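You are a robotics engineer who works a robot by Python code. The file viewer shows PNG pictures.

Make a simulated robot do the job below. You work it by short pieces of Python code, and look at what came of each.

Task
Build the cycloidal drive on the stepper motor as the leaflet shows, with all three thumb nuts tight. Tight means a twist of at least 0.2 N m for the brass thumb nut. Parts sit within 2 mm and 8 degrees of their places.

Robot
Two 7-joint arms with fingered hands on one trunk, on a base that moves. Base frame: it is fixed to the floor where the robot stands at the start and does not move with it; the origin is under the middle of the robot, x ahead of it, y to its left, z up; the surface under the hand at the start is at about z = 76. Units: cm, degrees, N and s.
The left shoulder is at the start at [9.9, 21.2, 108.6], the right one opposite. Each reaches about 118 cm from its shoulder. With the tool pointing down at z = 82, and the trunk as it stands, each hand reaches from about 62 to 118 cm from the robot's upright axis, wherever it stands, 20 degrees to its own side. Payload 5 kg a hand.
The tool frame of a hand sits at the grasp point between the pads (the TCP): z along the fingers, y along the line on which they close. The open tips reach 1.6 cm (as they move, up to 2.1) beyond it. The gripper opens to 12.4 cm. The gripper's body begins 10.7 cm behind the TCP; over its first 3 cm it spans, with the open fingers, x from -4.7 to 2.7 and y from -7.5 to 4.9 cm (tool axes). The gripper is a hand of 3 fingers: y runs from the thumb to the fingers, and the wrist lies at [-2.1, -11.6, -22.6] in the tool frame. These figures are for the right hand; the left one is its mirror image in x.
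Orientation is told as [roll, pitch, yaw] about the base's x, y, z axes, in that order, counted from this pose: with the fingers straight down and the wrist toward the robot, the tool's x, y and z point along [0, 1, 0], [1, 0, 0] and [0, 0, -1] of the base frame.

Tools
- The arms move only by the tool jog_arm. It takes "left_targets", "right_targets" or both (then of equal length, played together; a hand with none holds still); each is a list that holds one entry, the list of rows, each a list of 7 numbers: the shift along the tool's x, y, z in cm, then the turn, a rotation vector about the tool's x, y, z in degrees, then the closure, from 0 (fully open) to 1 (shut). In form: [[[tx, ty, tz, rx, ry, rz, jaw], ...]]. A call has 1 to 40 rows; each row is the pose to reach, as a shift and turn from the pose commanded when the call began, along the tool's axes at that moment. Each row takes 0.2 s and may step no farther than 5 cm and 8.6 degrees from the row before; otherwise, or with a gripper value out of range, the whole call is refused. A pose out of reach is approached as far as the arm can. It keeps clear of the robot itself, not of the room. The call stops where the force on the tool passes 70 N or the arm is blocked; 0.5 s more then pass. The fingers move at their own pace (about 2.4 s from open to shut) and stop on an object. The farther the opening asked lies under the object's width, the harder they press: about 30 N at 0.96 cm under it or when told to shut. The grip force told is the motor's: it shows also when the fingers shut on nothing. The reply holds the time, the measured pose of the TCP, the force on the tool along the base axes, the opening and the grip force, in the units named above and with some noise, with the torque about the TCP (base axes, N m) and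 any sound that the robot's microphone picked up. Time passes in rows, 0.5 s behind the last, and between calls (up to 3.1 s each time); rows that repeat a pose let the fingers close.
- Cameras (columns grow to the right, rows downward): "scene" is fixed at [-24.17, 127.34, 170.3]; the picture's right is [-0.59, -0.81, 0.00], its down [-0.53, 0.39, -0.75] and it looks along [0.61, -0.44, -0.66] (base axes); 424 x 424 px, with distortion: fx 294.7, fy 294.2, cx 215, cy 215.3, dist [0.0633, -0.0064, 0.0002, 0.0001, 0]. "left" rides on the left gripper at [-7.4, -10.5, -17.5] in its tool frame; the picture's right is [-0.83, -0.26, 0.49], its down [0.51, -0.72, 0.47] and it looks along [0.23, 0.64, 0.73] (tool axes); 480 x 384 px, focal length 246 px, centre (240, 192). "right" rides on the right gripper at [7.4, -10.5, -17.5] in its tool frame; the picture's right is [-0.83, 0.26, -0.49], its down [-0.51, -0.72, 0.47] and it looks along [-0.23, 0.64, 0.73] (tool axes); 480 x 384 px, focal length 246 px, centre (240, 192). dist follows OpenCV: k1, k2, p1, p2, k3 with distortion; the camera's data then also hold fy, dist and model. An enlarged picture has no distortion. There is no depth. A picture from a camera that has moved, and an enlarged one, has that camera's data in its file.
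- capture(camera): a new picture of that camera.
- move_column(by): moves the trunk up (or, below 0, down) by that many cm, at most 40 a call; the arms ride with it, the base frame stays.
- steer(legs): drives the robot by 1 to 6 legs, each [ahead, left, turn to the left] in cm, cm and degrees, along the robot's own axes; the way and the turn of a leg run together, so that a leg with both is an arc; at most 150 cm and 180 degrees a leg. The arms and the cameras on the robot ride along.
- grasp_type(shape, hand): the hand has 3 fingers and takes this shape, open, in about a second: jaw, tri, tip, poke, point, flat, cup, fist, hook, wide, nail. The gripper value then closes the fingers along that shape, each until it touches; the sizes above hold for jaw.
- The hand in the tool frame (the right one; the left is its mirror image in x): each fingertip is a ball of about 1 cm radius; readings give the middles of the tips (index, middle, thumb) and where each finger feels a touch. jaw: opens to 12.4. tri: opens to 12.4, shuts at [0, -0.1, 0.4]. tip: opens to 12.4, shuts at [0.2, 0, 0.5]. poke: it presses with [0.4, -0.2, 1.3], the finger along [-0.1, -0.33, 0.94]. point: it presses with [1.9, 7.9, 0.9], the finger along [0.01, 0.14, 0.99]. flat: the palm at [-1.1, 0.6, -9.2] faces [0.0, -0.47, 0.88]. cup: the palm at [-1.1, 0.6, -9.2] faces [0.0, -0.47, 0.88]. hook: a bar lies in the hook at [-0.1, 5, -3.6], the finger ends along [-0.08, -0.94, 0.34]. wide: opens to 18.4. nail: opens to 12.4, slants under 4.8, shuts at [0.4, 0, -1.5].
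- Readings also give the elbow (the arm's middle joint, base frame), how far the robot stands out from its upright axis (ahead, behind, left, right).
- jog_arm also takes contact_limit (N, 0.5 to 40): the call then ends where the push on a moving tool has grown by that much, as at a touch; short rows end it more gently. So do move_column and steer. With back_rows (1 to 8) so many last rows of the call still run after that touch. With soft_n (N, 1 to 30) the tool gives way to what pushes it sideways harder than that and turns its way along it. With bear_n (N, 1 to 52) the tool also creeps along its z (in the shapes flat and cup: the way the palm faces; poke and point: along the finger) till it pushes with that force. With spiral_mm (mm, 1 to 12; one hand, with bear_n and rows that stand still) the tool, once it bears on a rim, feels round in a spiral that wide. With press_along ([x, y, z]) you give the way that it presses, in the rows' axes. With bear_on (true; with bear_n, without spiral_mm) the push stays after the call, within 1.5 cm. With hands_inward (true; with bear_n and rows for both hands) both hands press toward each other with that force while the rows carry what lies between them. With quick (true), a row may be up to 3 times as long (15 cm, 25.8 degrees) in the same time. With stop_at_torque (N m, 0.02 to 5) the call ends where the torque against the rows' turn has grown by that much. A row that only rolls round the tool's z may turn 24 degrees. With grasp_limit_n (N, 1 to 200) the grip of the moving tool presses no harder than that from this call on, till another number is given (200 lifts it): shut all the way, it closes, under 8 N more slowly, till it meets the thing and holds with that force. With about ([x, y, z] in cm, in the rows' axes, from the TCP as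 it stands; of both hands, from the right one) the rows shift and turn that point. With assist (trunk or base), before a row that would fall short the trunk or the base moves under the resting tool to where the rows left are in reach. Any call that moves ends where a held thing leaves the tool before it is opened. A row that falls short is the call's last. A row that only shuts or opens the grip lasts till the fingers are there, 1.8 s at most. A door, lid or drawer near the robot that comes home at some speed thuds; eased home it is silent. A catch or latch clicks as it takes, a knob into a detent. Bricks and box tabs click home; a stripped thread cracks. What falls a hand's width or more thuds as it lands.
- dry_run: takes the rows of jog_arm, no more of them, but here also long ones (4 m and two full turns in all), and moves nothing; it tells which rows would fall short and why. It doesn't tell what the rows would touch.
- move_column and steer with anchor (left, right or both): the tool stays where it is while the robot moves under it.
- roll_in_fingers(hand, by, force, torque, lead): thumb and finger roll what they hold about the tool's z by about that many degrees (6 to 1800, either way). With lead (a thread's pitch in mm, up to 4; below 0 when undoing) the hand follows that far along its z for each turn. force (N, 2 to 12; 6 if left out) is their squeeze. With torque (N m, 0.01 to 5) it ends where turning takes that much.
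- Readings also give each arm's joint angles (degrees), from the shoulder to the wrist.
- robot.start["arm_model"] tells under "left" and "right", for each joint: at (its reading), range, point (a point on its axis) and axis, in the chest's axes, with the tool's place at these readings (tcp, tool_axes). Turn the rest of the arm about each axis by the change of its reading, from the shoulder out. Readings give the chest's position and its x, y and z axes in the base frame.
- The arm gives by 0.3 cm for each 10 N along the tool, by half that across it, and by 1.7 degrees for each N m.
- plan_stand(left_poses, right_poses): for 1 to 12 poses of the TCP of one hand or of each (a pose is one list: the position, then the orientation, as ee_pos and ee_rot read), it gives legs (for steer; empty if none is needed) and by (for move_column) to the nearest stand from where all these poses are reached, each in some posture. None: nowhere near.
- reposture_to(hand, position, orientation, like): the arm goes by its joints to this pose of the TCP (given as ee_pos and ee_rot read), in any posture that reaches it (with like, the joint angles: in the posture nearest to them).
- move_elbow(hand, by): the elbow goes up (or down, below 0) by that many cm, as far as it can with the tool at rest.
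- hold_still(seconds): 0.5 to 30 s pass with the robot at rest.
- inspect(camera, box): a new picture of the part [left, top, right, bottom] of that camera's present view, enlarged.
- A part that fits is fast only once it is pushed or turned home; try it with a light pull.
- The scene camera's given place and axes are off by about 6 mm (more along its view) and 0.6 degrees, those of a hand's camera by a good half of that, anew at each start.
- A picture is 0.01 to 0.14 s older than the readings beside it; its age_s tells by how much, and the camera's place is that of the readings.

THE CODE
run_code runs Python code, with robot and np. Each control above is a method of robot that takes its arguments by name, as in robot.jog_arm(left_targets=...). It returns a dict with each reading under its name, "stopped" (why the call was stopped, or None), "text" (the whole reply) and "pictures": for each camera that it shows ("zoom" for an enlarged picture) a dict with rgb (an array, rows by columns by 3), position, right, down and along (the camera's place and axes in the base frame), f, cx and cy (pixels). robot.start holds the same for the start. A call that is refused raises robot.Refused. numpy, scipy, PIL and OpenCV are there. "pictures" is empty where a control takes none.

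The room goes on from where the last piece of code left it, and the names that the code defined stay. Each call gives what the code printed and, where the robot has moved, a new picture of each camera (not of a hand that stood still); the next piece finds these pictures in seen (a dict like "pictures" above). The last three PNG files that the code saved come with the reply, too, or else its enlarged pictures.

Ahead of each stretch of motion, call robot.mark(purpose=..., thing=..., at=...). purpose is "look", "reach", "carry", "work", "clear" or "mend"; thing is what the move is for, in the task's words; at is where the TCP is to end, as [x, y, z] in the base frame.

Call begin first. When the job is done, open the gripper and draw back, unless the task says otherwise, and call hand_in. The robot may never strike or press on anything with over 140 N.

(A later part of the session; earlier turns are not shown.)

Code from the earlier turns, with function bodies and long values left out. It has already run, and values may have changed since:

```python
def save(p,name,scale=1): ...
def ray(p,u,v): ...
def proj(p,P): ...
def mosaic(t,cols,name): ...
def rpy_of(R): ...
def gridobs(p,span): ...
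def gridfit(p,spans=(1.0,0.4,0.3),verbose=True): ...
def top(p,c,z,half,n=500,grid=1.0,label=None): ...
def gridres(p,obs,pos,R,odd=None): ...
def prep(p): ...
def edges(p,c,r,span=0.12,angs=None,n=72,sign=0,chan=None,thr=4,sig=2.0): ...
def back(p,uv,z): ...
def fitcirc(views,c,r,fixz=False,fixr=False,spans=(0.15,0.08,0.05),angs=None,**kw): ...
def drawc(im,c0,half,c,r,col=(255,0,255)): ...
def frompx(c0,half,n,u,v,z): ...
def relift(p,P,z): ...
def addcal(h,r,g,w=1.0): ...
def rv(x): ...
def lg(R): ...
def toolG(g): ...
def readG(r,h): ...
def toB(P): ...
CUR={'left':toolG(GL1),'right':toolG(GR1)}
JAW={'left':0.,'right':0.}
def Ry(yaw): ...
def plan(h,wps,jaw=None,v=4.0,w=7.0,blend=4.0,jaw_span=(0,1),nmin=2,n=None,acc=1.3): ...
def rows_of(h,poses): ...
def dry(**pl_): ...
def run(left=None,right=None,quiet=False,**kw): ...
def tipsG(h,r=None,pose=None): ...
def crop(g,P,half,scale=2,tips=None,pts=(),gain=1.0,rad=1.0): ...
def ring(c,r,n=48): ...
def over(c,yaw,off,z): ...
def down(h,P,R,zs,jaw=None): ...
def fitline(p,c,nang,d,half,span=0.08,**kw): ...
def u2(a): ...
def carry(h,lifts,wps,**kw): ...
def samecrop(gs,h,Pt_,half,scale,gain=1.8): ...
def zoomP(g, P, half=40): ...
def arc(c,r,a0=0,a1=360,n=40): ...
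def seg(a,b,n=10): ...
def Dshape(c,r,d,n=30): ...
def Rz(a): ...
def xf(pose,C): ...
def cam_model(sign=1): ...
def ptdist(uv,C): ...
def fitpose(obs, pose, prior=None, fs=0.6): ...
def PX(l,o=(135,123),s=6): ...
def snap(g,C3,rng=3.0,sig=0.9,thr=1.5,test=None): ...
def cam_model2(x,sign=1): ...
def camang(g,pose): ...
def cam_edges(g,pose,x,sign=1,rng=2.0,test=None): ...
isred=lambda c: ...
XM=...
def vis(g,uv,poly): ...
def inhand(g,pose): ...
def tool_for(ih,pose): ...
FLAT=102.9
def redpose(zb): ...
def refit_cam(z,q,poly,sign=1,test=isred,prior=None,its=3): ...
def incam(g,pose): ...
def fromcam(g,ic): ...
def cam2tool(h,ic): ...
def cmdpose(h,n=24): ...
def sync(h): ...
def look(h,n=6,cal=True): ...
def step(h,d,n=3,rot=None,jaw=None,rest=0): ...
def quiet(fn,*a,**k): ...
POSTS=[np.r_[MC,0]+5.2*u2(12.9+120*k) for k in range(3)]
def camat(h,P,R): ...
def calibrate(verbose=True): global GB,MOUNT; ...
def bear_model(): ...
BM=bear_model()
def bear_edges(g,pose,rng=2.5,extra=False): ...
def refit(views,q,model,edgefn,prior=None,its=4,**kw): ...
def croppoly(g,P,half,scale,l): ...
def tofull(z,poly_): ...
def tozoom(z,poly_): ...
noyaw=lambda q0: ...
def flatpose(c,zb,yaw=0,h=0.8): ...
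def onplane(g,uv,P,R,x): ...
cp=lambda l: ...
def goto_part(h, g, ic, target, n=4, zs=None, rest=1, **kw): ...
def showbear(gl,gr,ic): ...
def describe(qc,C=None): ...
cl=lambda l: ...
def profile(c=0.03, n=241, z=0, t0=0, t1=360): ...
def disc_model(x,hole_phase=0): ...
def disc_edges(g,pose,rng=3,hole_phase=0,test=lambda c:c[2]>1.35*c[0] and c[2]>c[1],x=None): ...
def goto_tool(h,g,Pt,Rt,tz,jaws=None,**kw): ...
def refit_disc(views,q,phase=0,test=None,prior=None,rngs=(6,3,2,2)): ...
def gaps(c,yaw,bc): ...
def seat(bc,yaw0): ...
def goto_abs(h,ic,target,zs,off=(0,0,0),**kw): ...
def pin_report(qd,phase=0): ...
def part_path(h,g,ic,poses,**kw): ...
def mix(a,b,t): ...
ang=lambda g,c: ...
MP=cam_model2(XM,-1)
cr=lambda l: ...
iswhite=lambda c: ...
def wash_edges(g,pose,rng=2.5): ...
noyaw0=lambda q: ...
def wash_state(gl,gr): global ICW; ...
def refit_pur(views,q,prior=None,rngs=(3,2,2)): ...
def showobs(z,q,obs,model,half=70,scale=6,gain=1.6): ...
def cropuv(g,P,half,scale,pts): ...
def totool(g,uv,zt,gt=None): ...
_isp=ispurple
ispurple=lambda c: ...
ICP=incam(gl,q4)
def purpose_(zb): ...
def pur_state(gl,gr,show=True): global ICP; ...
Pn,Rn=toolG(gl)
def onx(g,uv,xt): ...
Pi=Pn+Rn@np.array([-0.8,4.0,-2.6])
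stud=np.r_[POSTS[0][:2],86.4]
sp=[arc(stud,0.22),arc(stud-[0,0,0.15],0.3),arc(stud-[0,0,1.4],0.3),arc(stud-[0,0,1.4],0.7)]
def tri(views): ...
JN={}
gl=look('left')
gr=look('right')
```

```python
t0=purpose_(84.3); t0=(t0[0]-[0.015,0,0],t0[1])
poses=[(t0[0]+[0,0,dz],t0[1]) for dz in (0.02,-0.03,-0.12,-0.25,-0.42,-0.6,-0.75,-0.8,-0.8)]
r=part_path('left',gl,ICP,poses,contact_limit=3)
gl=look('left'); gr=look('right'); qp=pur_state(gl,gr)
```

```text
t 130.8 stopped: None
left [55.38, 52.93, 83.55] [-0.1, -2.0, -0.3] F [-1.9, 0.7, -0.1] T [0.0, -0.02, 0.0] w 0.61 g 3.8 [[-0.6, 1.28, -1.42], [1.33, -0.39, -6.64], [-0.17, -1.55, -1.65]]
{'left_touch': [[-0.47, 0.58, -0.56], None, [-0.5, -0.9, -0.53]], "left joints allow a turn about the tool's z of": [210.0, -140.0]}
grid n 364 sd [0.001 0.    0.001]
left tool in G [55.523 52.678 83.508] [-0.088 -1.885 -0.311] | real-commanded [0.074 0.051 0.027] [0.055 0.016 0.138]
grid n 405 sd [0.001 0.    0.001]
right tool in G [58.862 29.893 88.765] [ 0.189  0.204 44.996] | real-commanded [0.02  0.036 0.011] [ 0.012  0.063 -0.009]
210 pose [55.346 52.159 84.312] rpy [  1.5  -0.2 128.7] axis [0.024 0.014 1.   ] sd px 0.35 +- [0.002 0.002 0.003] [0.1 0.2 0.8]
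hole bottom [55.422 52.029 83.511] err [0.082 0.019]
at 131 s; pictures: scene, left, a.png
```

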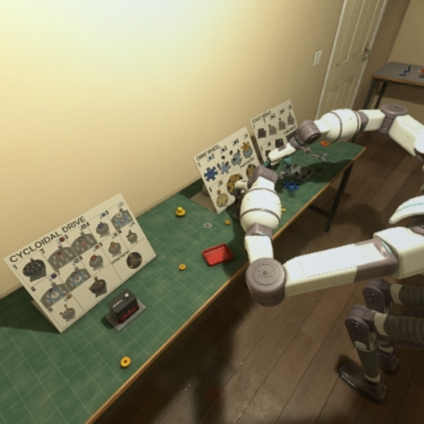

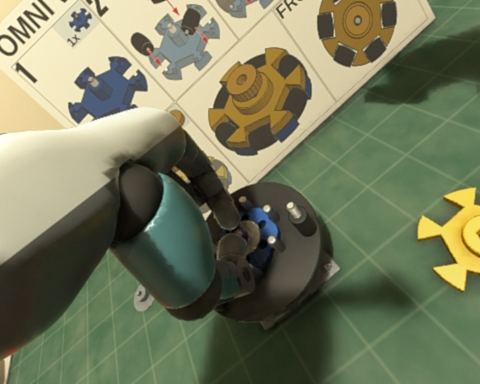

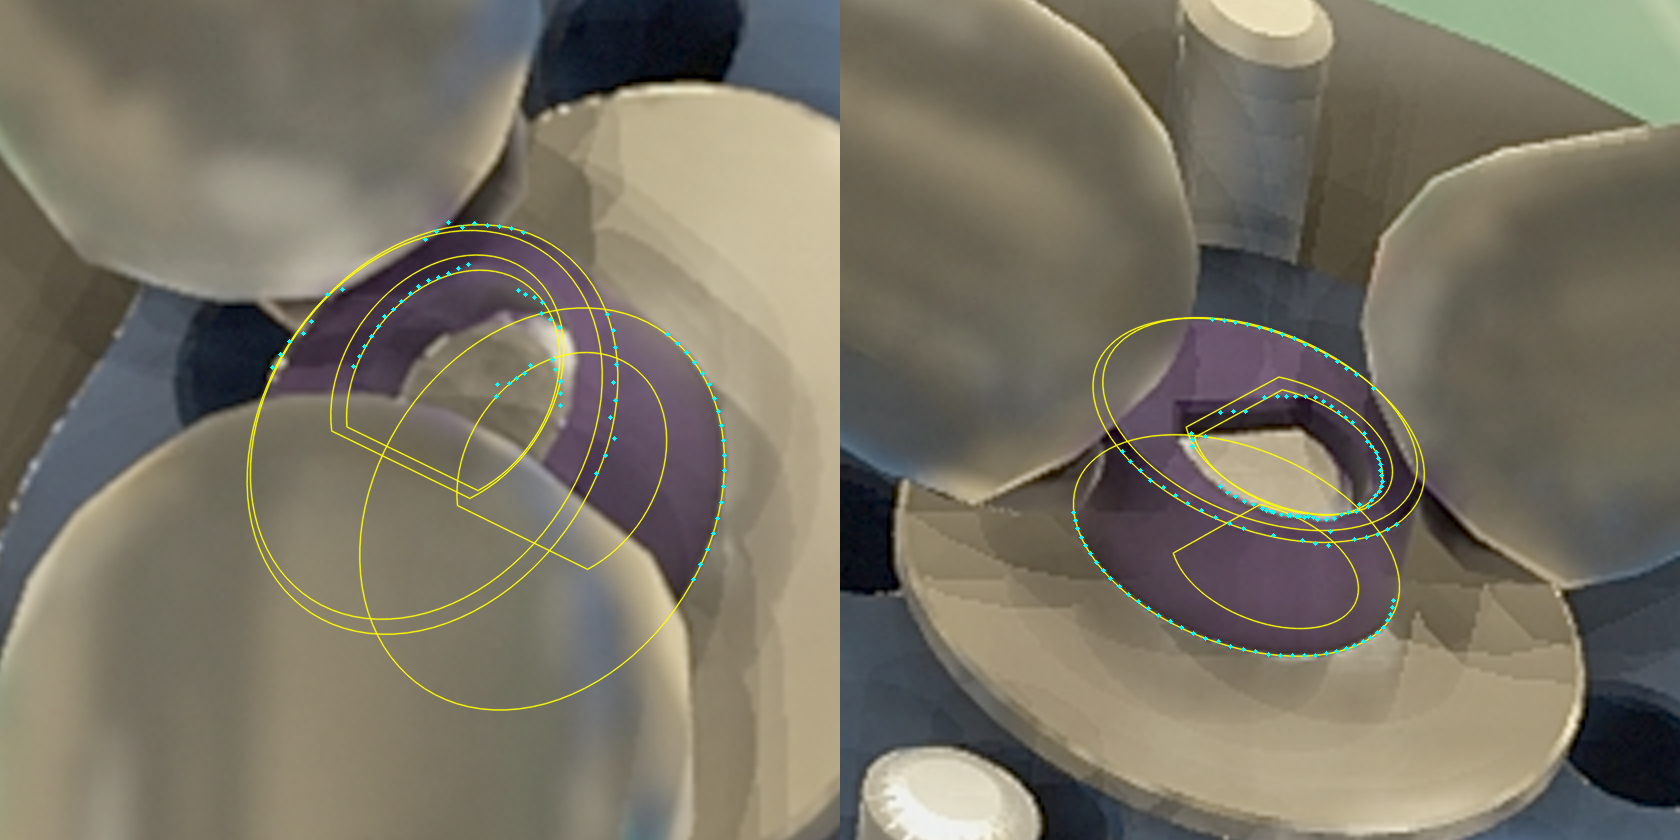

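```python
print('right cam',gr['position'])
B2=np.array([76.35,2.15,76.8])
ims=[]
for nm in ('GR1','GR5','GR12','GR21'):
    g=globals()[nm]; uv=proj(g,B2)[0]; print(nm,g['position'].round(1),uv.round(0),g['rgb'].shape)
    ims.append(top(g,B2[:2]+[-3,0],76.0,14,n=700,grid=2,label=nm))
mosaic(ims,2,'a.png')
```

```text
right cam [ 46.719  27.858 106.38 ]
GR1 [ 50.5  41.  121.4] [1961. 2000.] (2304, 2880, 3)
GR5 [ 43.4  51.1 102.3] [3265. 3517.] (2304, 2880, 3)
GR12 [ 44.5  52.4 106.3] [2768. 3332.] (2304, 2880, 3)
GR21 [ 46.7  27.8 106.4] [2309. 2601.] (2304, 2880, 3)
at 131 s; pictures: a.png
```

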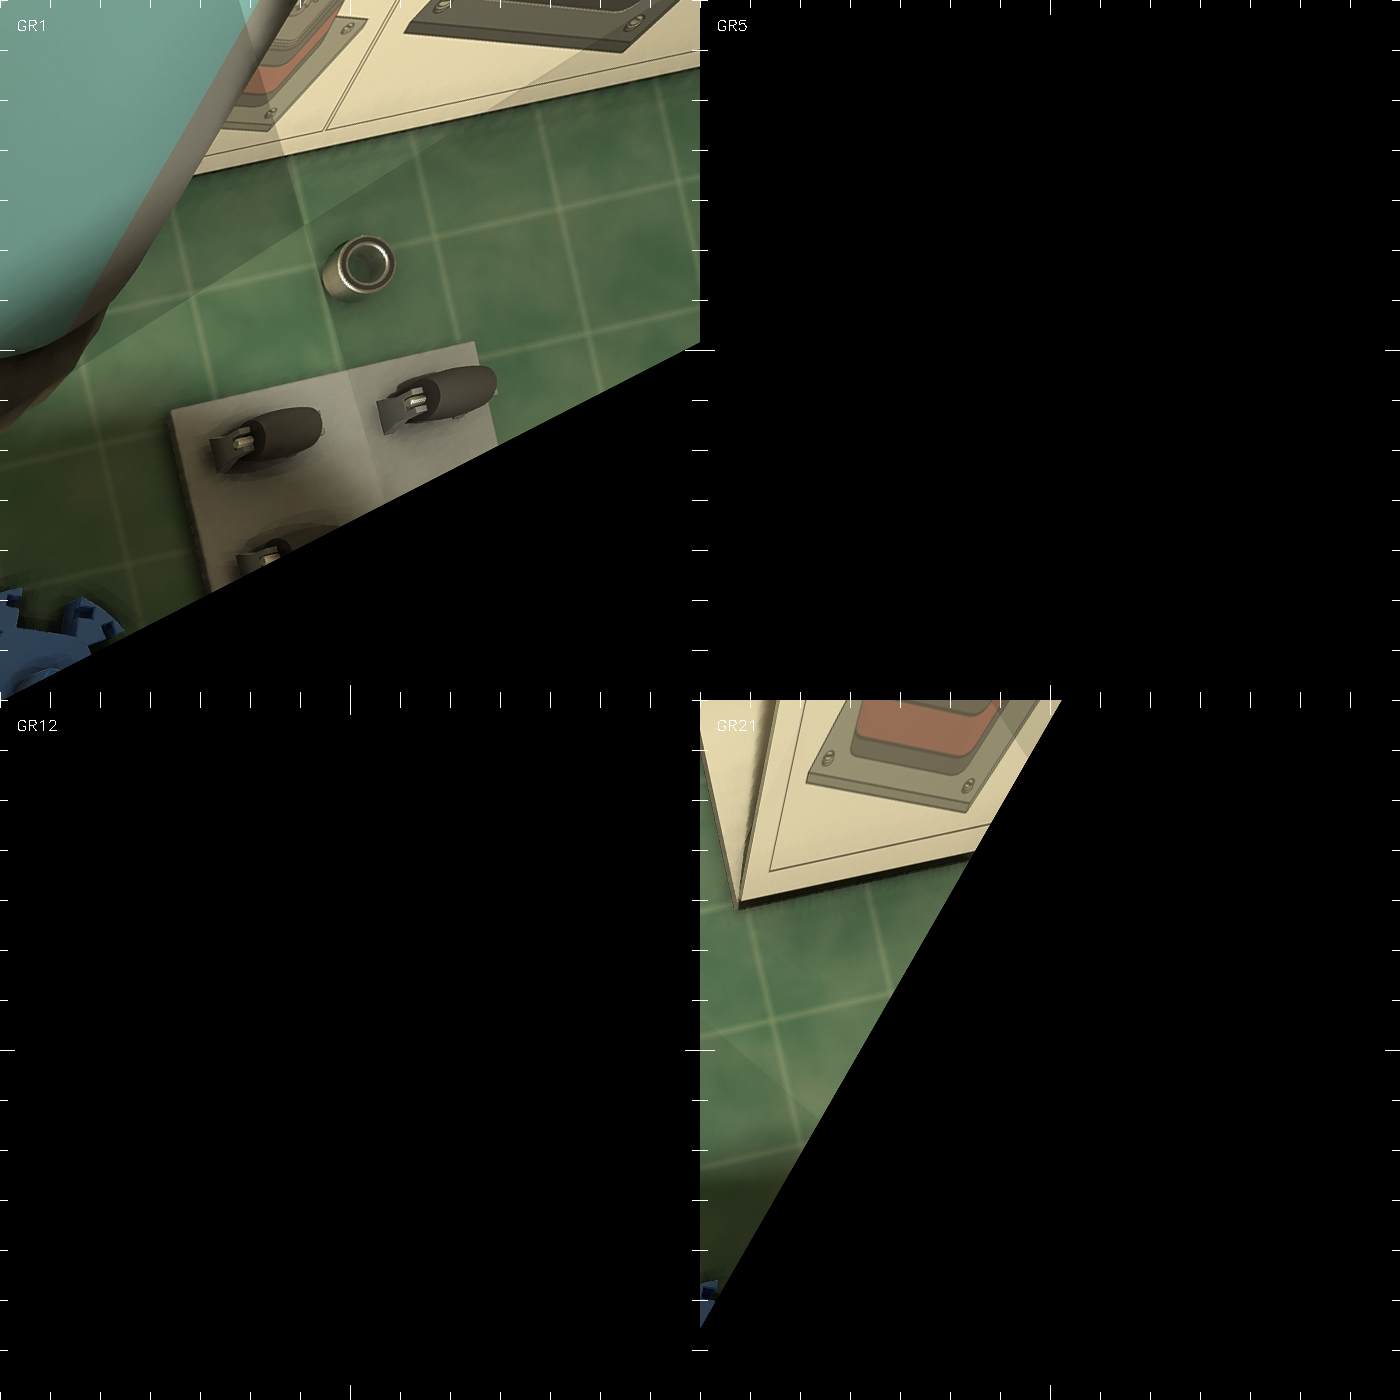

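```python
P,R=CUR['left']
LW=np.array([61.4,68.7,87.6])
rel=[(P,R,0.915)]*2+down('left',P,R,P[2]+np.array([0.3,0.9,2.0]),jaw=0.915)
keep=CUR['left'],JAW['left']; CUR['left']=(rel[-1][0],R); JAW['left']=0.915
pl=rel+plan('left',[(P+[0,0.3,5.2],R),(LW,-35)],v=3.0,blend=2.0)
CUR['left'],JAW['left']=keep
YB=80; Pb=over(B2,YB,(0.33,-0.2),78.3)
pr=[(CUR['right'][0],CUR['right'][1],JAW['right'])]*4+plan('right',[(np.r_[Pb[:2]+[-2,3],86.5],75),(Pb+[0,0,3],YB),(Pb,YB)],jaw=0.78,v=4.0,blend=[5,2])
n=max(len(pl),len(pr)); pl+= [pl[-1]]*(n-len(pl)); pr+=[pr[-1]]*(n-len(pr))
for a,b in zip(pl,pr): print(a[0].round(1),b[0].round(1))
r=dry(left=pl,right=pr)
```

```text
[55.4 52.6 83.5] [58.8 29.9 88.8]
[55.4 52.6 83.5] [58.8 29.9 88.8]
[55.4 52.6 83.8] [58.8 29.9 88.8]
[55.4 52.6 84.4] [58.8 29.9 88.8]
[55.4 52.6 85.5] [59.3 29.1 88.7]
[55.4 52.7 86.3] [60.4 27.4 88.5]
[55.6 53.3 88.3] [62.2 24.6 88.3]
[56.6 55.8 88.5] [64.3 21.5 88. ]
[57.5 58.5 88.3] [66.3 18.3 87.7]
[58.5 61.1 88.1] [68.3 15.2 87.4]
[59.5 63.8 87.9] [70.4 12.  87.1]
[60.5 66.4 87.8] [72.4  8.9 86.8]
[61.2 68.1 87.6] [74.4  5.8 85.9]
[61.4 68.7 87.6] [75.9  3.5 83.4]
[61.4 68.7 87.6] [76.7  2.4 80.7]
[61.4 68.7 87.6] [76.7  2.3 78.9]
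[61.4 68.7 87.6] [76.7  2.3 78.3]
dry {'left': 17, 'right': 17} ['every row is in reach', 'left fingertips at the last pose, as now bent (base frame): [[62.0, 67.8, 89.0], [61.7, 70.3, 94.2], [60.0, 69.7, 89.2]]', 'right fingertips at the last pose, as now bent (base frame): [[76.9, 5.4, 79.7], [77.9, 2.0, 84.0], [76.0, -0.1, 79.9]]']
at 131 s; pictures: scene
```

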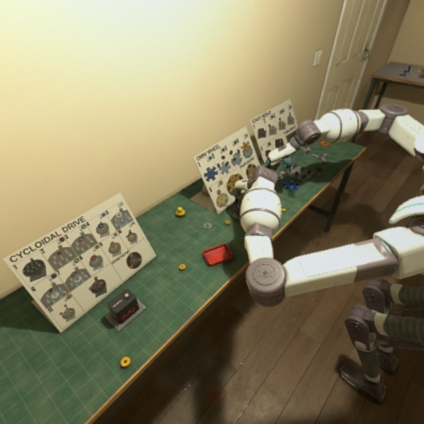

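```python
P,R=CUR['left']
robot.mark(purpose='clear',thing='purple cam',at=list(toB(P+[0,0,4])))
r=run(left=[(P,R,0.915)]*2+down('left',P,R,P[2]+np.array([0.3,0.9,2.0,3.3,4.0]),jaw=0.915))
robot.mark(purpose='reach',thing='bearing',at=list(toB(Pb-[0,0,2.3])))
pl=plan('left',[(LW,-35)],v=2.5)
pr=plan('right',[(np.r_[Pb[:2]+[-2,3],86.5],75),(Pb+[0,0,3],YB),(Pb,YB)],jaw=0.78,v=4.0,blend=[5,2])
r=run(left=pl,right=pr)
gl=look('left'); gr=look('right'); GL39,GR36=gl,gr
qp=purpose_(83.4); qb=(B2,np.eye(3))
mosaic([crop(gl,qp[0],140,3,pts=[xf(qp,c) for c in MP[:5]],gain=1.4),crop(gr,B2,210,2,pts=[xf(qb,c) for c in BM],gain=1.5)],2,'a.png')
```

```text
t 132.9 stopped: None
left [55.39, 52.77, 87.33] [-0.1, -2.0, -0.3] F [0.2, 0.5, 0.0] T [-0.01, -0.04, -0.01] w 1.07 g 0.1 [[-0.66, 1.6, -1.35], [1.3, -0.48, -5.75], [-0.29, -1.6, -1.61]]
{"left joints allow a turn about the tool's z of": [210.0, -130.0]}
t 135.9 stopped: None
left [61.45, 69.04, 87.56] [-0.2, 0.1, -34.9] F [0.1, -0.6, 0.3] T [-0.02, -0.01, 0.05] w 1.06 g 0.1 [[-0.66, 1.6, -1.35], [1.3, -0.48, -5.75], [-0.29, -1.6, -1.61]]
right [76.94, 2.61, 78.4] [0.2, 0.1, 80.2] F [0.1, -0.7, -0.7] T [0.01, 0.01, -0.01] w 2.81 g 0.1 [[0.44, 2.27, -1.51], [-1.24, -0.32, -5.67], [0.3, -2.39, -1.66]]
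{"left joints allow a turn about the tool's z of": [130.0, -200.0], "right joints allow a turn about the tool's z of": [220.0, -110.0]}
grid n 391 sd [0.001 0.    0.001]
left tool in G [61.577 68.722 87.614] [ -0.238   0.072 -35.013] | real-commanded [ 0.175 -0.017 -0.012] [-0.108  0.196 -0.023]
grid n 314 sd [0.001 0.    0.001]
right tool in G [76.862  2.245 78.412] [ 0.258  0.05  80.05 ] | real-commanded [ 0.108 -0.05   0.095] [-0.036  0.296  0.074]
at 136 s; pictures: scene, right, left, a.png
```

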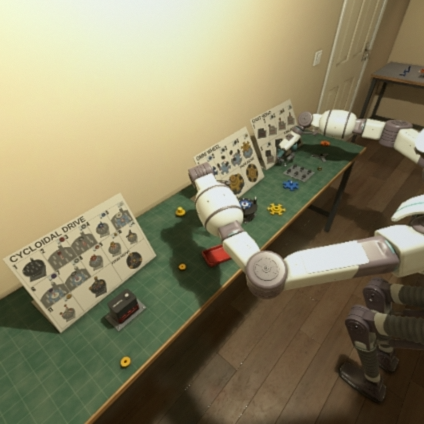

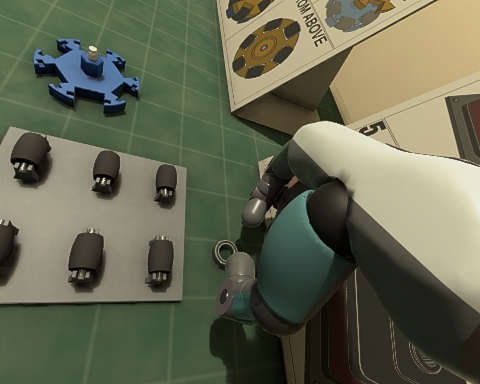

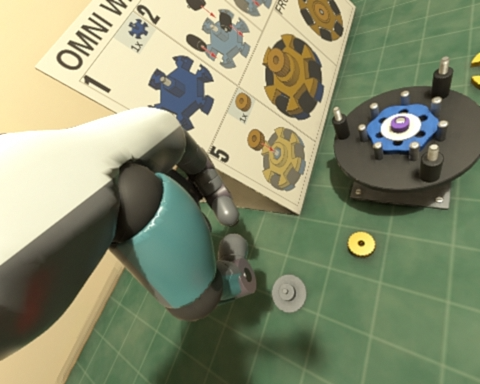

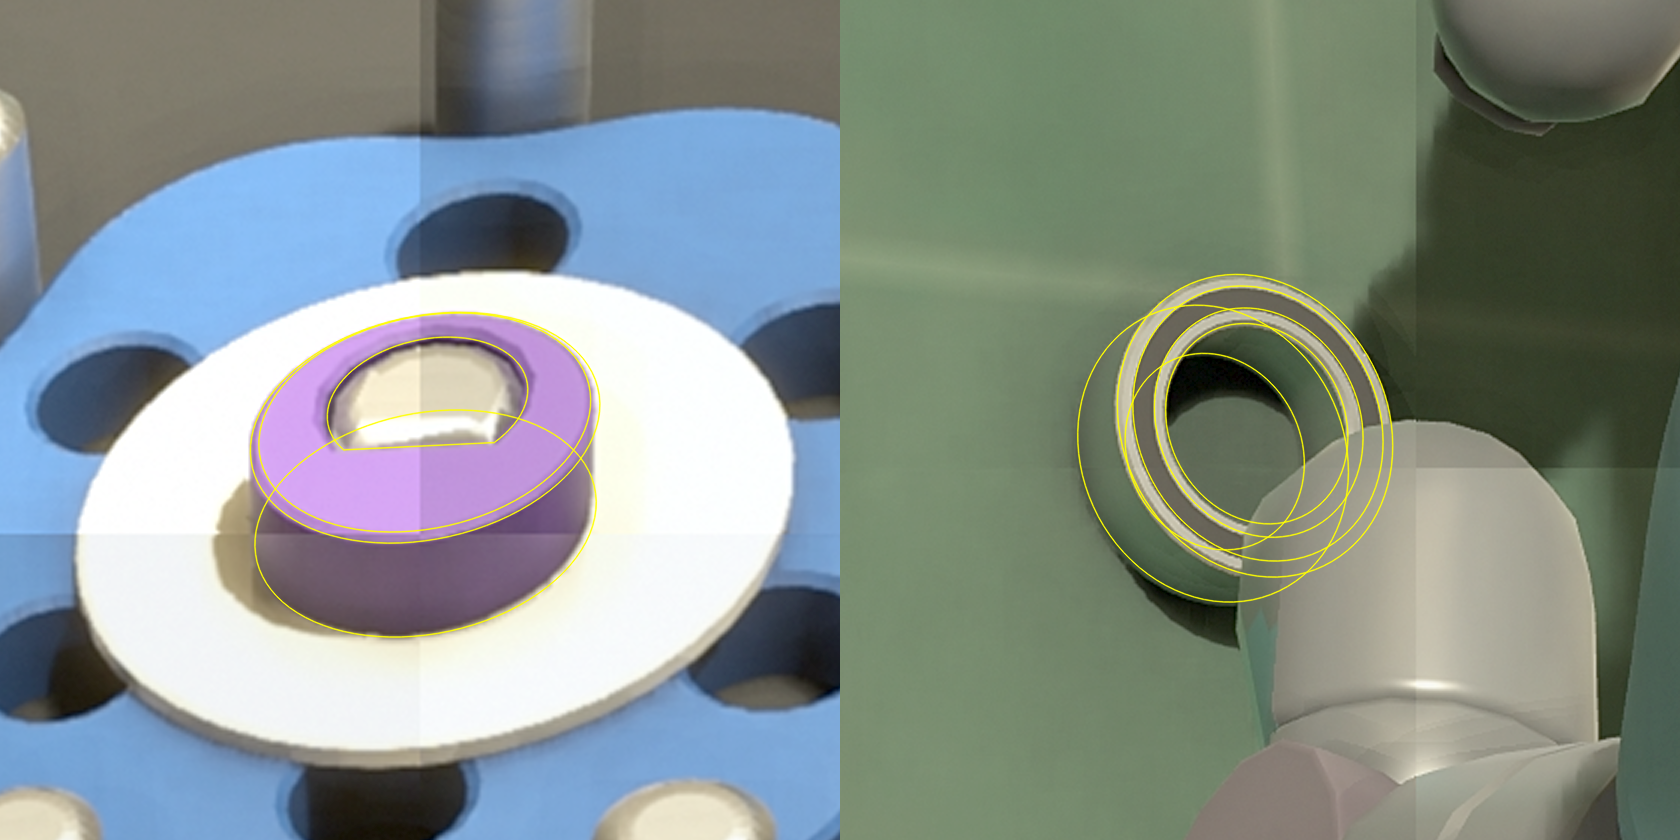

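```python
qb=refit([(gr,None)],(B2,np.eye(3)),BM,bear_edges,lambda q:np.r_[(q[0][2]-76.8)*100,lg(q[1])*200],its=3); B2=qb[0]
robot.mark(purpose='reach',thing='bearing',at=list(toB(over(B2,YB,(0.28,-0.15),76.0))))
r=goto_tool('right',gr,over(B2,YB,(0.28,-0.15),76.04),Ry(YB),[0.35,0.7,0.92,1,1],contact_limit=4)
gr=look('right'); GR37=gr
Pn,Rn=toolG(gr); print('bearing in tool',Rn.T@(B2-Pn))
save(crop(gr,B2,210,2,pts=[xf(qb,c) for c in BM[:2]],gain=1.5),'a.png')
```

```text
129 pts pose [76.345  2.131 76.8  ] rpy [ 0. -0. -0.] axis [-0.    -0.001  1.   ] sd px 0.12 +- [0.001 0.001 0.002] [0.1 0.1 0.1]
shift [-0.215 -0.015 -2.372] turn [ 0.005 -0.262 -0.05 ]
t 137.5 stopped: None
right [76.72, 2.64, 75.94] [-0.3, -0.1, 80.1] F [0.6, -0.1, 0.0] T [0.0, 0.01, 0.03] w 2.81 g 0.0 [[0.44, 2.27, -1.51], [-1.24, -0.32, -5.67], [0.3, -2.39, -1.66]]
{"right joints allow a turn about the tool's z of": [220.0, -110.0]}
grid n 235 sd [0.001 0.    0.001]
right tool in G [76.582  2.278 76.023] [-0.278 -0.04  80.02 ] | real-commanded [ 0.051 -0.004  0.095] [-0.034 -0.009  0.077]
bearing in tool [ 0.204 -0.186 -0.778]
at 138 s; pictures: scene, right, a.png
```

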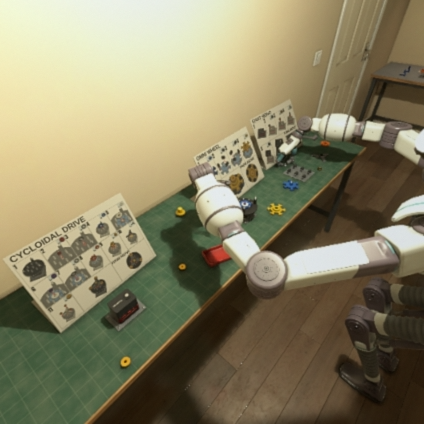

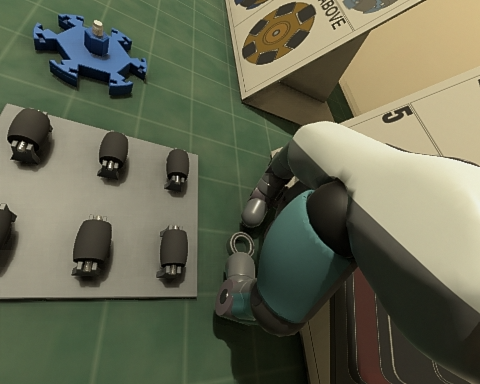

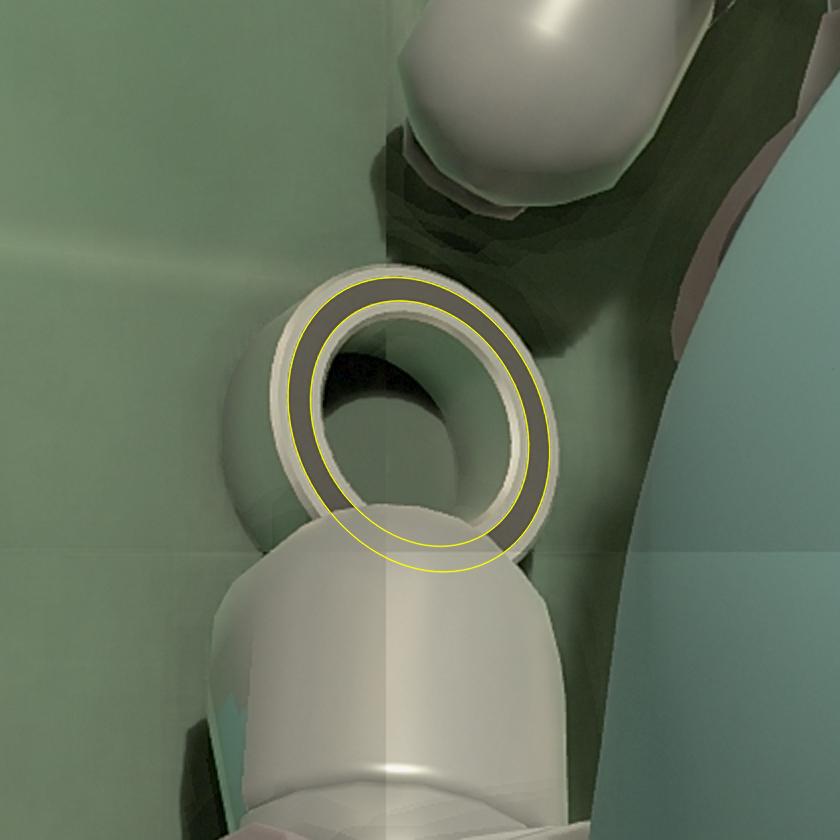

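```python
P,R=CUR['right']
r=run(right=[(P,R,c) for c in (0.82,0.855,0.89,0.93,0.93)],grasp_limit_n=5)
gr=look('right'); GR38=gr
qb=refit([(gr,None)],(B2,np.eye(3)),BM,bear_edges,lambda q:np.r_[(q[0][2]-76.8)*5,lg(q[1])[2]*200],its=4,rng=5)
qb=refit([(gr,None)],qb,BM,bear_edges,lambda q:np.r_[(q[0][2]-76.8)*5,lg(q[1])[2]*200],its=2)
Pn,Rn=toolG(gr); print('bearing in tool',Rn.T@(qb[0]-Pn)); ICB=incam(gr,qb)
save(crop(gr,B2,210,2,pts=[xf(qb,c) for c in BM[:2]],gain=1.5),'a.png')
```

```text
t 140.4 stopped: None
right [76.74, 2.64, 75.98] [-0.2, -0.1, 80.1] F [0.5, 0.1, 0.3] T [-0.01, -0.01, 0.0] w 1.43 g 4.7 [[0.63, 1.7, -1.44], [-1.3, -0.45, -6.58], [0.32, -1.93, -1.57]]
{'left_mean force': [-0.1, 0.07, -0.11], 'right_mean force': [0.07, -0.05, -0.03], 'right_touch': [[0.2, 1.03, -0.55], None, [0.1, -1.24, -0.62]], "right joints allow a turn about the tool's z of": [220.0, -110.0]}
grid n 239 sd [0.001 0.    0.001]
right tool in G [76.612  2.288 76.051] [-0.15  -0.047 80.   ] | real-commanded [0.067 0.024 0.136] [-0.056  0.133  0.085]
116 pts pose [76.34   2.2   76.826] rpy [-0.1  0.1  0. ] axis [0.001 0.002 1.   ] sd px 0.18 +- [0.012 0.014 0.024] [0.1 0.2 0.1]
121 pts pose [76.341  2.201 76.824] rpy [0.  0.1 0. ] axis [ 0.002 -0.     1.   ] sd px 0.17 +- [0.01  0.012 0.021] [0.1 0.1 0.1]
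bearing in tool [ 0.25  -0.132 -0.774]
at 140 s; pictures: scene, right, a.png
```

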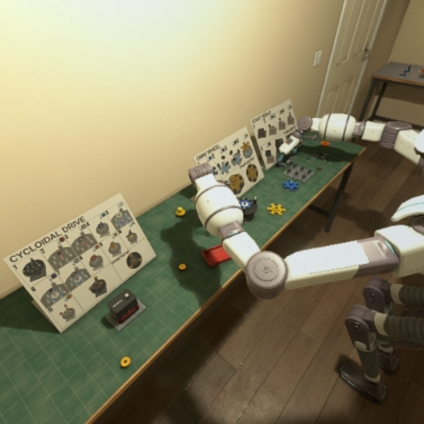

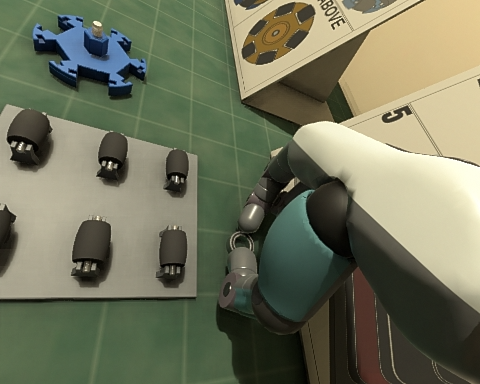

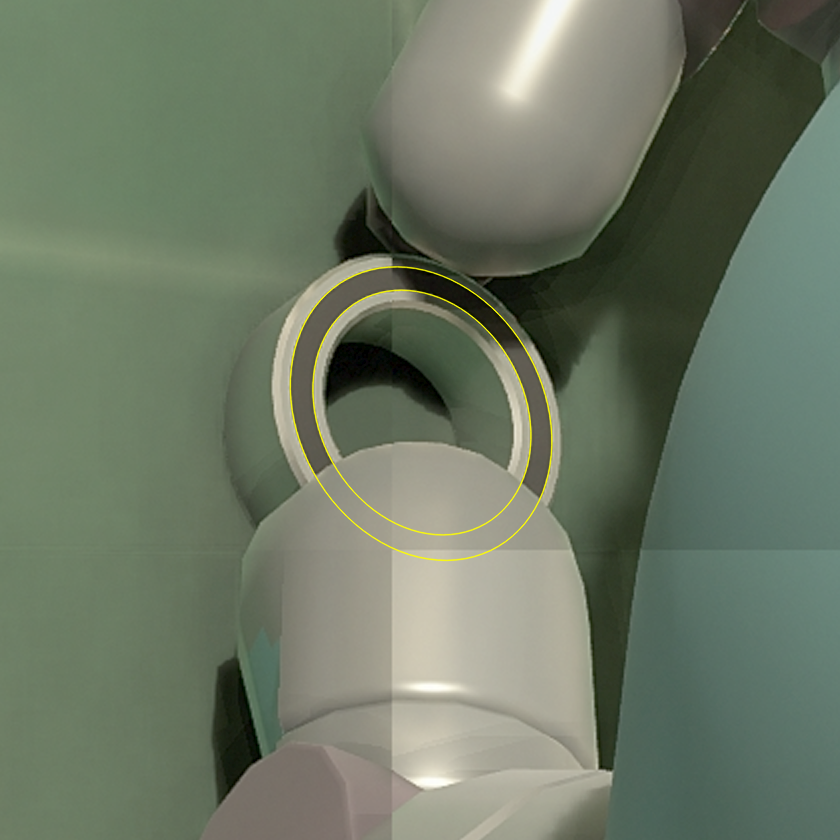

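```python
def cam_outer(g,q,rng=2.0):
    return [(k,uv) for k,uv in cam_edges(g,q,XM,-1,rng,_isp) if k in (0,2)]
zl=zoomP(gl,purpose_(83.4)[0])
qp=refit([(zl,None)],purpose_(83.4),MP,cam_outer,lambda q:np.r_[(q[0][2]-84.2)*100,lg(q[1]@Rz(FLAT).T)*200],its=3)
CAM2=qp[0].copy(); print(CAM2,purpose_(83.4)[0])
YPL=40
tb=lambda zb:(np.r_[CAM2[:2],zb+0.8],Rz(YPL-YB))
Pt,Rt=tool_for(cam2tool('right',ICB),tb(84.65)); print(Pt,rpy_of(Rt))
robot.mark(purpose='carry',thing='bearing',at=list(toB(Pt-[0,0,1.0])))
P,R=CUR['right']
ps=carry('right',[0.4,1.2],[(np.r_[P[:2]+[-1,1.5],85.5],78),([62,34,89.0],52),(np.r_[Pt[:2],89.0],Rt),(Pt+[0,0,1.0],Rt)],v=4.5,blend=[4,6,2.0])
ps+=down('right',Pt,Rt,Pt[2]+np.array([0.5,0.15,0,0]))
for p in ps: print(p[0].round(1),end=' ')
d=dry(right=ps)
assert 'every row' in d['text']
r=run(right=ps)
gl=look('left'); gr=look('right'); GL40,GR39=gl,gr
def bear_state(gl,gr):
    global ICB
    qb=fromcam(gr,ICB); q0=qb
    for rng_ in (4,2): qb=refit([(gl,None),(gr,None)],qb,BM,bear_edges,lambda q:np.array([lg(q[1]@q0[1].T)[2]*200]),its=2,rng=rng_)
    ICB=incam(gr,qb); b=xf(qb,np.array([0,0,-0.8])); print('bottom',b,'err',b[:2]-CAM2[:2])
    mosaic([crop(gl,qb[0]-[0,0,0.4],140,3,pts=[xf(qb,c) for c in BM[:2]+BM[4:5]],gain=1.3),crop(gr,qb[0],210,2,pts=[xf(qb,c) for c in BM[:2]],gain=1.5)],2,'a.png'); return qb
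qb=bear_state(gl,gr)
```

```text
81 pts pose [55.339 52.17  84.197] rpy [ -0.1  -0.4 102.9] axis [ 0.    -0.006  1.   ] sd px 0.23 +- [0.001 0.003 0.004] [0.1 0.1 0.1]
[55.339 52.17  84.197] [55.306 52.159 84.2  ]
[55.603 52.061 84.678] [-0.244 -0.04  39.999]
[76.5  2.3 76.3] [76.5  2.3 77.1] [76.4  2.4 78. ] [76.2  2.8 80. ] [75.7  3.5 83.2] [74.4  6.4 85.8] [72.7 10.2 86.2] [70.9 14.1 86.7] [69.2 17.9 87.1] [67.5 21.8 87.6] [65.7 25.6 88. ] [64.  29.5 88.5] [62.4 33.4 88.8] [60.8 37.4 89. ] [59.4 41.4 89. ] [58.  45.4 89. ] [56.6 49.4 89. ] [55.6 51.9 88.1] [55.6 52.1 86.3] [55.6 52.1 85.7] [55.6 52.1 85.2] [55.6 52.1 84.8] [55.6 52.1 84.7] [55.6 52.1 84.7] dry {'right': 24} ['every row is in reach', 'right fingertips at the last pose, as now bent (base frame): [[56.4, 53.9, 86.0], [56.0, 51.1, 91.2], [53.8, 51.3, 86.2]]']
t 145.4 stopped: None
right [55.37, 52.44, 84.57] [-0.4, -0.2, 40.2] F [-0.2, 0.9, -0.5] T [0.02, -0.04, -0.02] w 1.42 g 5.3 [[0.63, 1.7, -1.44], [-1.31, -0.39, -6.83], [0.28, -1.89, -1.56]]
{'right_touch': [[0.19, 1.12, -0.6], None, [0.11, -1.33, -0.58]], "right joints allow a turn about the tool's z of": [140.0, -190.0]}
grid n 284 sd [0.001 0.001 0.001]
left tool in G [61.571 68.745 87.663] [ -0.23    0.055 -35.014] | real-commanded [0.167 0.023 0.033] [-0.11   0.187  0.003]
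grid n 591 sd [0. 0. 0.]
right tool in G [55.554 52.104 84.641] [-0.311 -0.104 40.075] | real-commanded [-0.017  0.015  0.024] [ 0.069 -0.135  0.063]
275 pts pose [55.319 52.255 85.394] rpy [ -1.3  -0.1 -39.9] axis [0.014 0.019 1.   ] sd px 0.17 +- [0.    0.001 0.001] [0.  0.  0.1]
279 pts pose [55.319 52.255 85.394] rpy [ -1.4  -0.1 -39.9] axis [0.014 0.019 1.   ] sd px 0.17 +- [0.    0.001 0.001] [0.  0.  0.1]
bottom [55.308 52.239 84.594] err [-0.031  0.07 ]
at 145 s; pictures: scene, right, a.png
```

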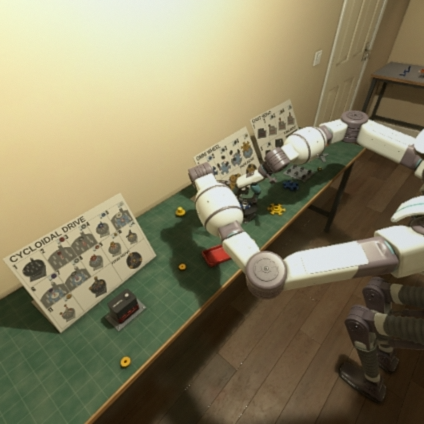

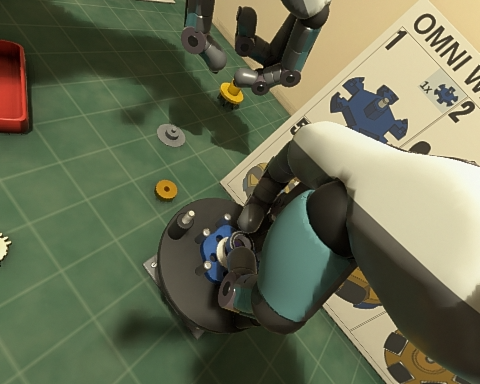

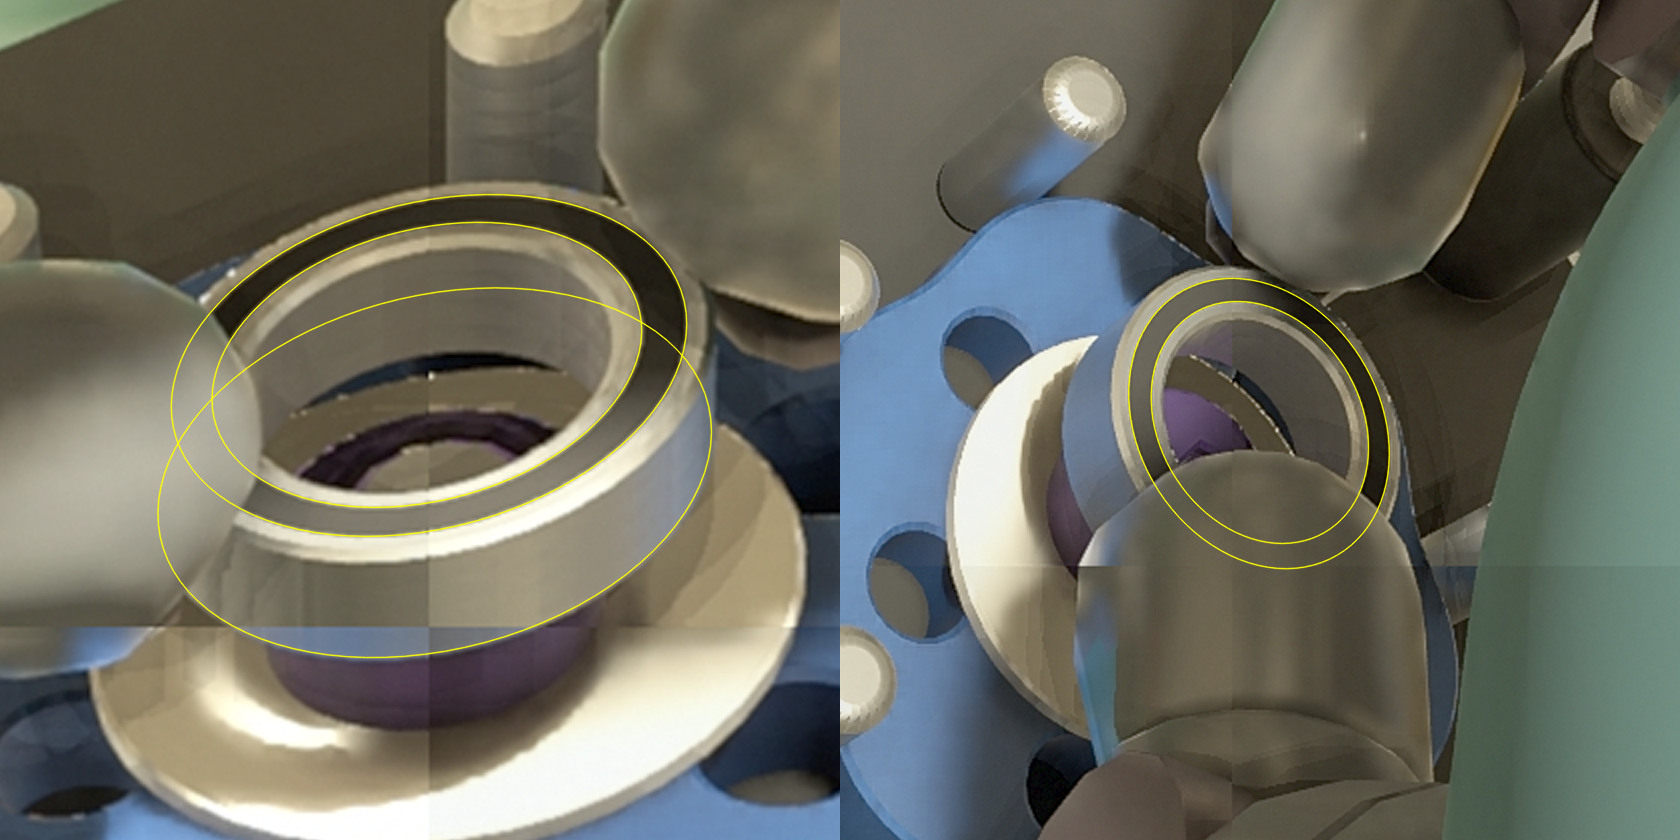

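```python
r=goto_part('right',gr,ICB,tb(84.3),n=3,rest=1,contact_limit=3)
gl=look('left'); gr=look('right'); qb=bear_state(gl,gr)
```

```text
shift [ 0.031 -0.071 -0.293] turn [ 1.095 -0.814 -0.074]
t 146.4 stopped: None
right [55.63, 52.34, 84.34] [-0.1, -1.1, 40.2] F [-0.1, -0.7, 0.0] T [0.0, -0.02, -0.04] w 1.42 g 5.5 [[0.63, 1.7, -1.44], [-1.31, -0.39, -6.83], [0.28, -1.89, -1.56]]
{'right_touch': [[0.25, 1.12, -0.71], None, [0.13, -1.14, -0.58]], "right joints allow a turn about the tool's z of": [140.0, -200.0]}
grid n 281 sd [0.001 0.001 0.001]
left tool in G [61.578 68.732 87.663] [ -0.233   0.054 -35.017] | real-commanded [0.163 0.01  0.016] [-0.122  0.212 -0.018]
grid n 589 sd [0. 0. 0.]
right tool in G [55.677 52.066 84.367] [-0.108 -1.046 40.092] | real-commanded [0.071 0.038 0.038] [-0.301  0.084  0.152]
274 pts pose [55.436 52.209 85.121] rpy [ -0.5  -0.  -39.9] axis [0.005 0.007 1.   ] sd px 0.17 +- [0.001 0.001 0.001] [0.  0.  0.1]
273 pts pose [55.436 52.209 85.121] rpy [ -0.5  -0.  -39.9] axis [0.005 0.007 1.   ] sd px 0.17 +- [0.    0.001 0.001] [0.  0.  0.1]
bottom [55.432 52.203 84.321] err [0.092 0.034]
at 146 s; pictures: scene, a.png
```

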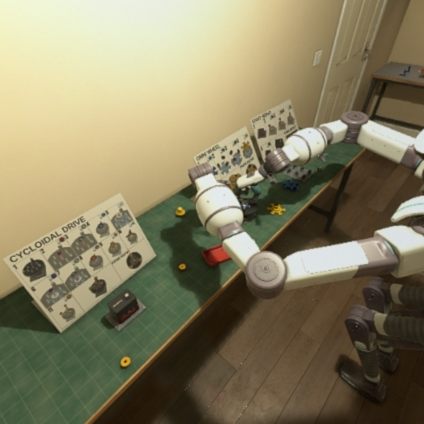

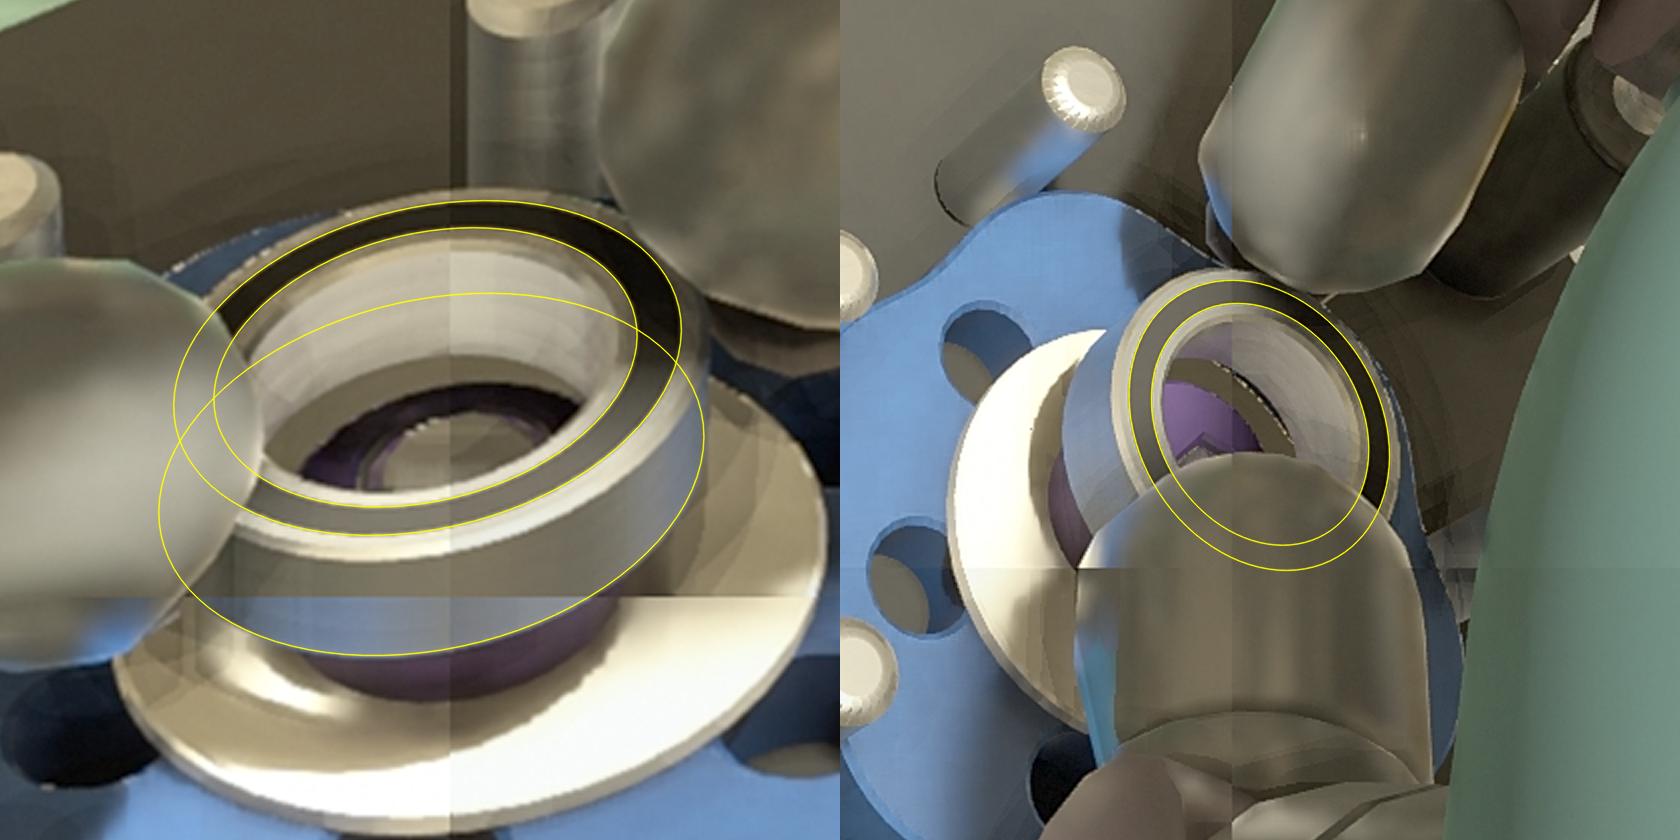

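```python
t0=tb(84.3); t0=(t0[0]+[0.03,0.01,0],mix(qb,t0,0.5)[1])
poses=[(t0[0]+[0,0,dz],t0[1]) for dz in (0.0,-0.04,-0.12,-0.25,-0.42,-0.58,-0.7,-0.72,-0.72)]
r=part_path('right',gr,ICB,poses,contact_limit=3)
gl=look('left'); gr=look('right'); qb=bear_state(gl,gr)
```

```text
t 148.6 stopped: stopped in row 8 (right hand): the force on the tool changed by as much as was asked; the commanded pose now lies on the row's line, as far along as the tool got
right [55.4, 52.25, 83.72] [0.0, -1.6, 40.2] F [0.1, 0.2, -0.5] T [0.01, -0.03, -0.01] w 1.57 g 4.6 [[0.56, 1.69, -1.51], [-1.26, -0.34, -6.87], [0.4, -1.91, -1.66]]
{'right_touch': [[0.22, 1.09, -0.64], None, [0.21, -1.26, -0.59]], "right joints allow a turn about the tool's z of": [140.0, -200.0], 'stopped in row 8 (right hand)': "the force on the tool changed by as much as was asked; the commanded pose now lies on the row's line, as far along as the tool got"}
grid n 276 sd [0.001 0.001 0.001]
left tool in G [61.587 68.73  87.649] [ -0.233   0.063 -35.019] | real-commanded [ 0.025 -0.026 -0.02 ] [ 0.027 -0.019 -0.015]
grid n 594 sd [0. 0. 0.]
right tool in G [55.53  51.994 83.741] [ 0.023 -1.511 40.077] | real-commanded [-0.01   0.001  0.003] [-0.082 -0.05   0.197]
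248 pts pose [55.246 52.145 84.539] rpy [  1.5  -1.8 -39.9] axis [-0.041 -0.001  0.999] sd px 1.04 +- [0.005 0.004 0.005] [0.4 0.4 0.3]
226 pts pose [55.214 52.145 84.544] rpy [  3.3  -3.5 -40. ] axis [-0.084 -0.005  0.996] sd px 0.46 +- [0.002 0.001 0.002] [0.1 0.2 0.1]
bottom [55.281 52.149 83.747] err [-0.058 -0.021]
at 149 s; pictures: scene, right, a.png
```

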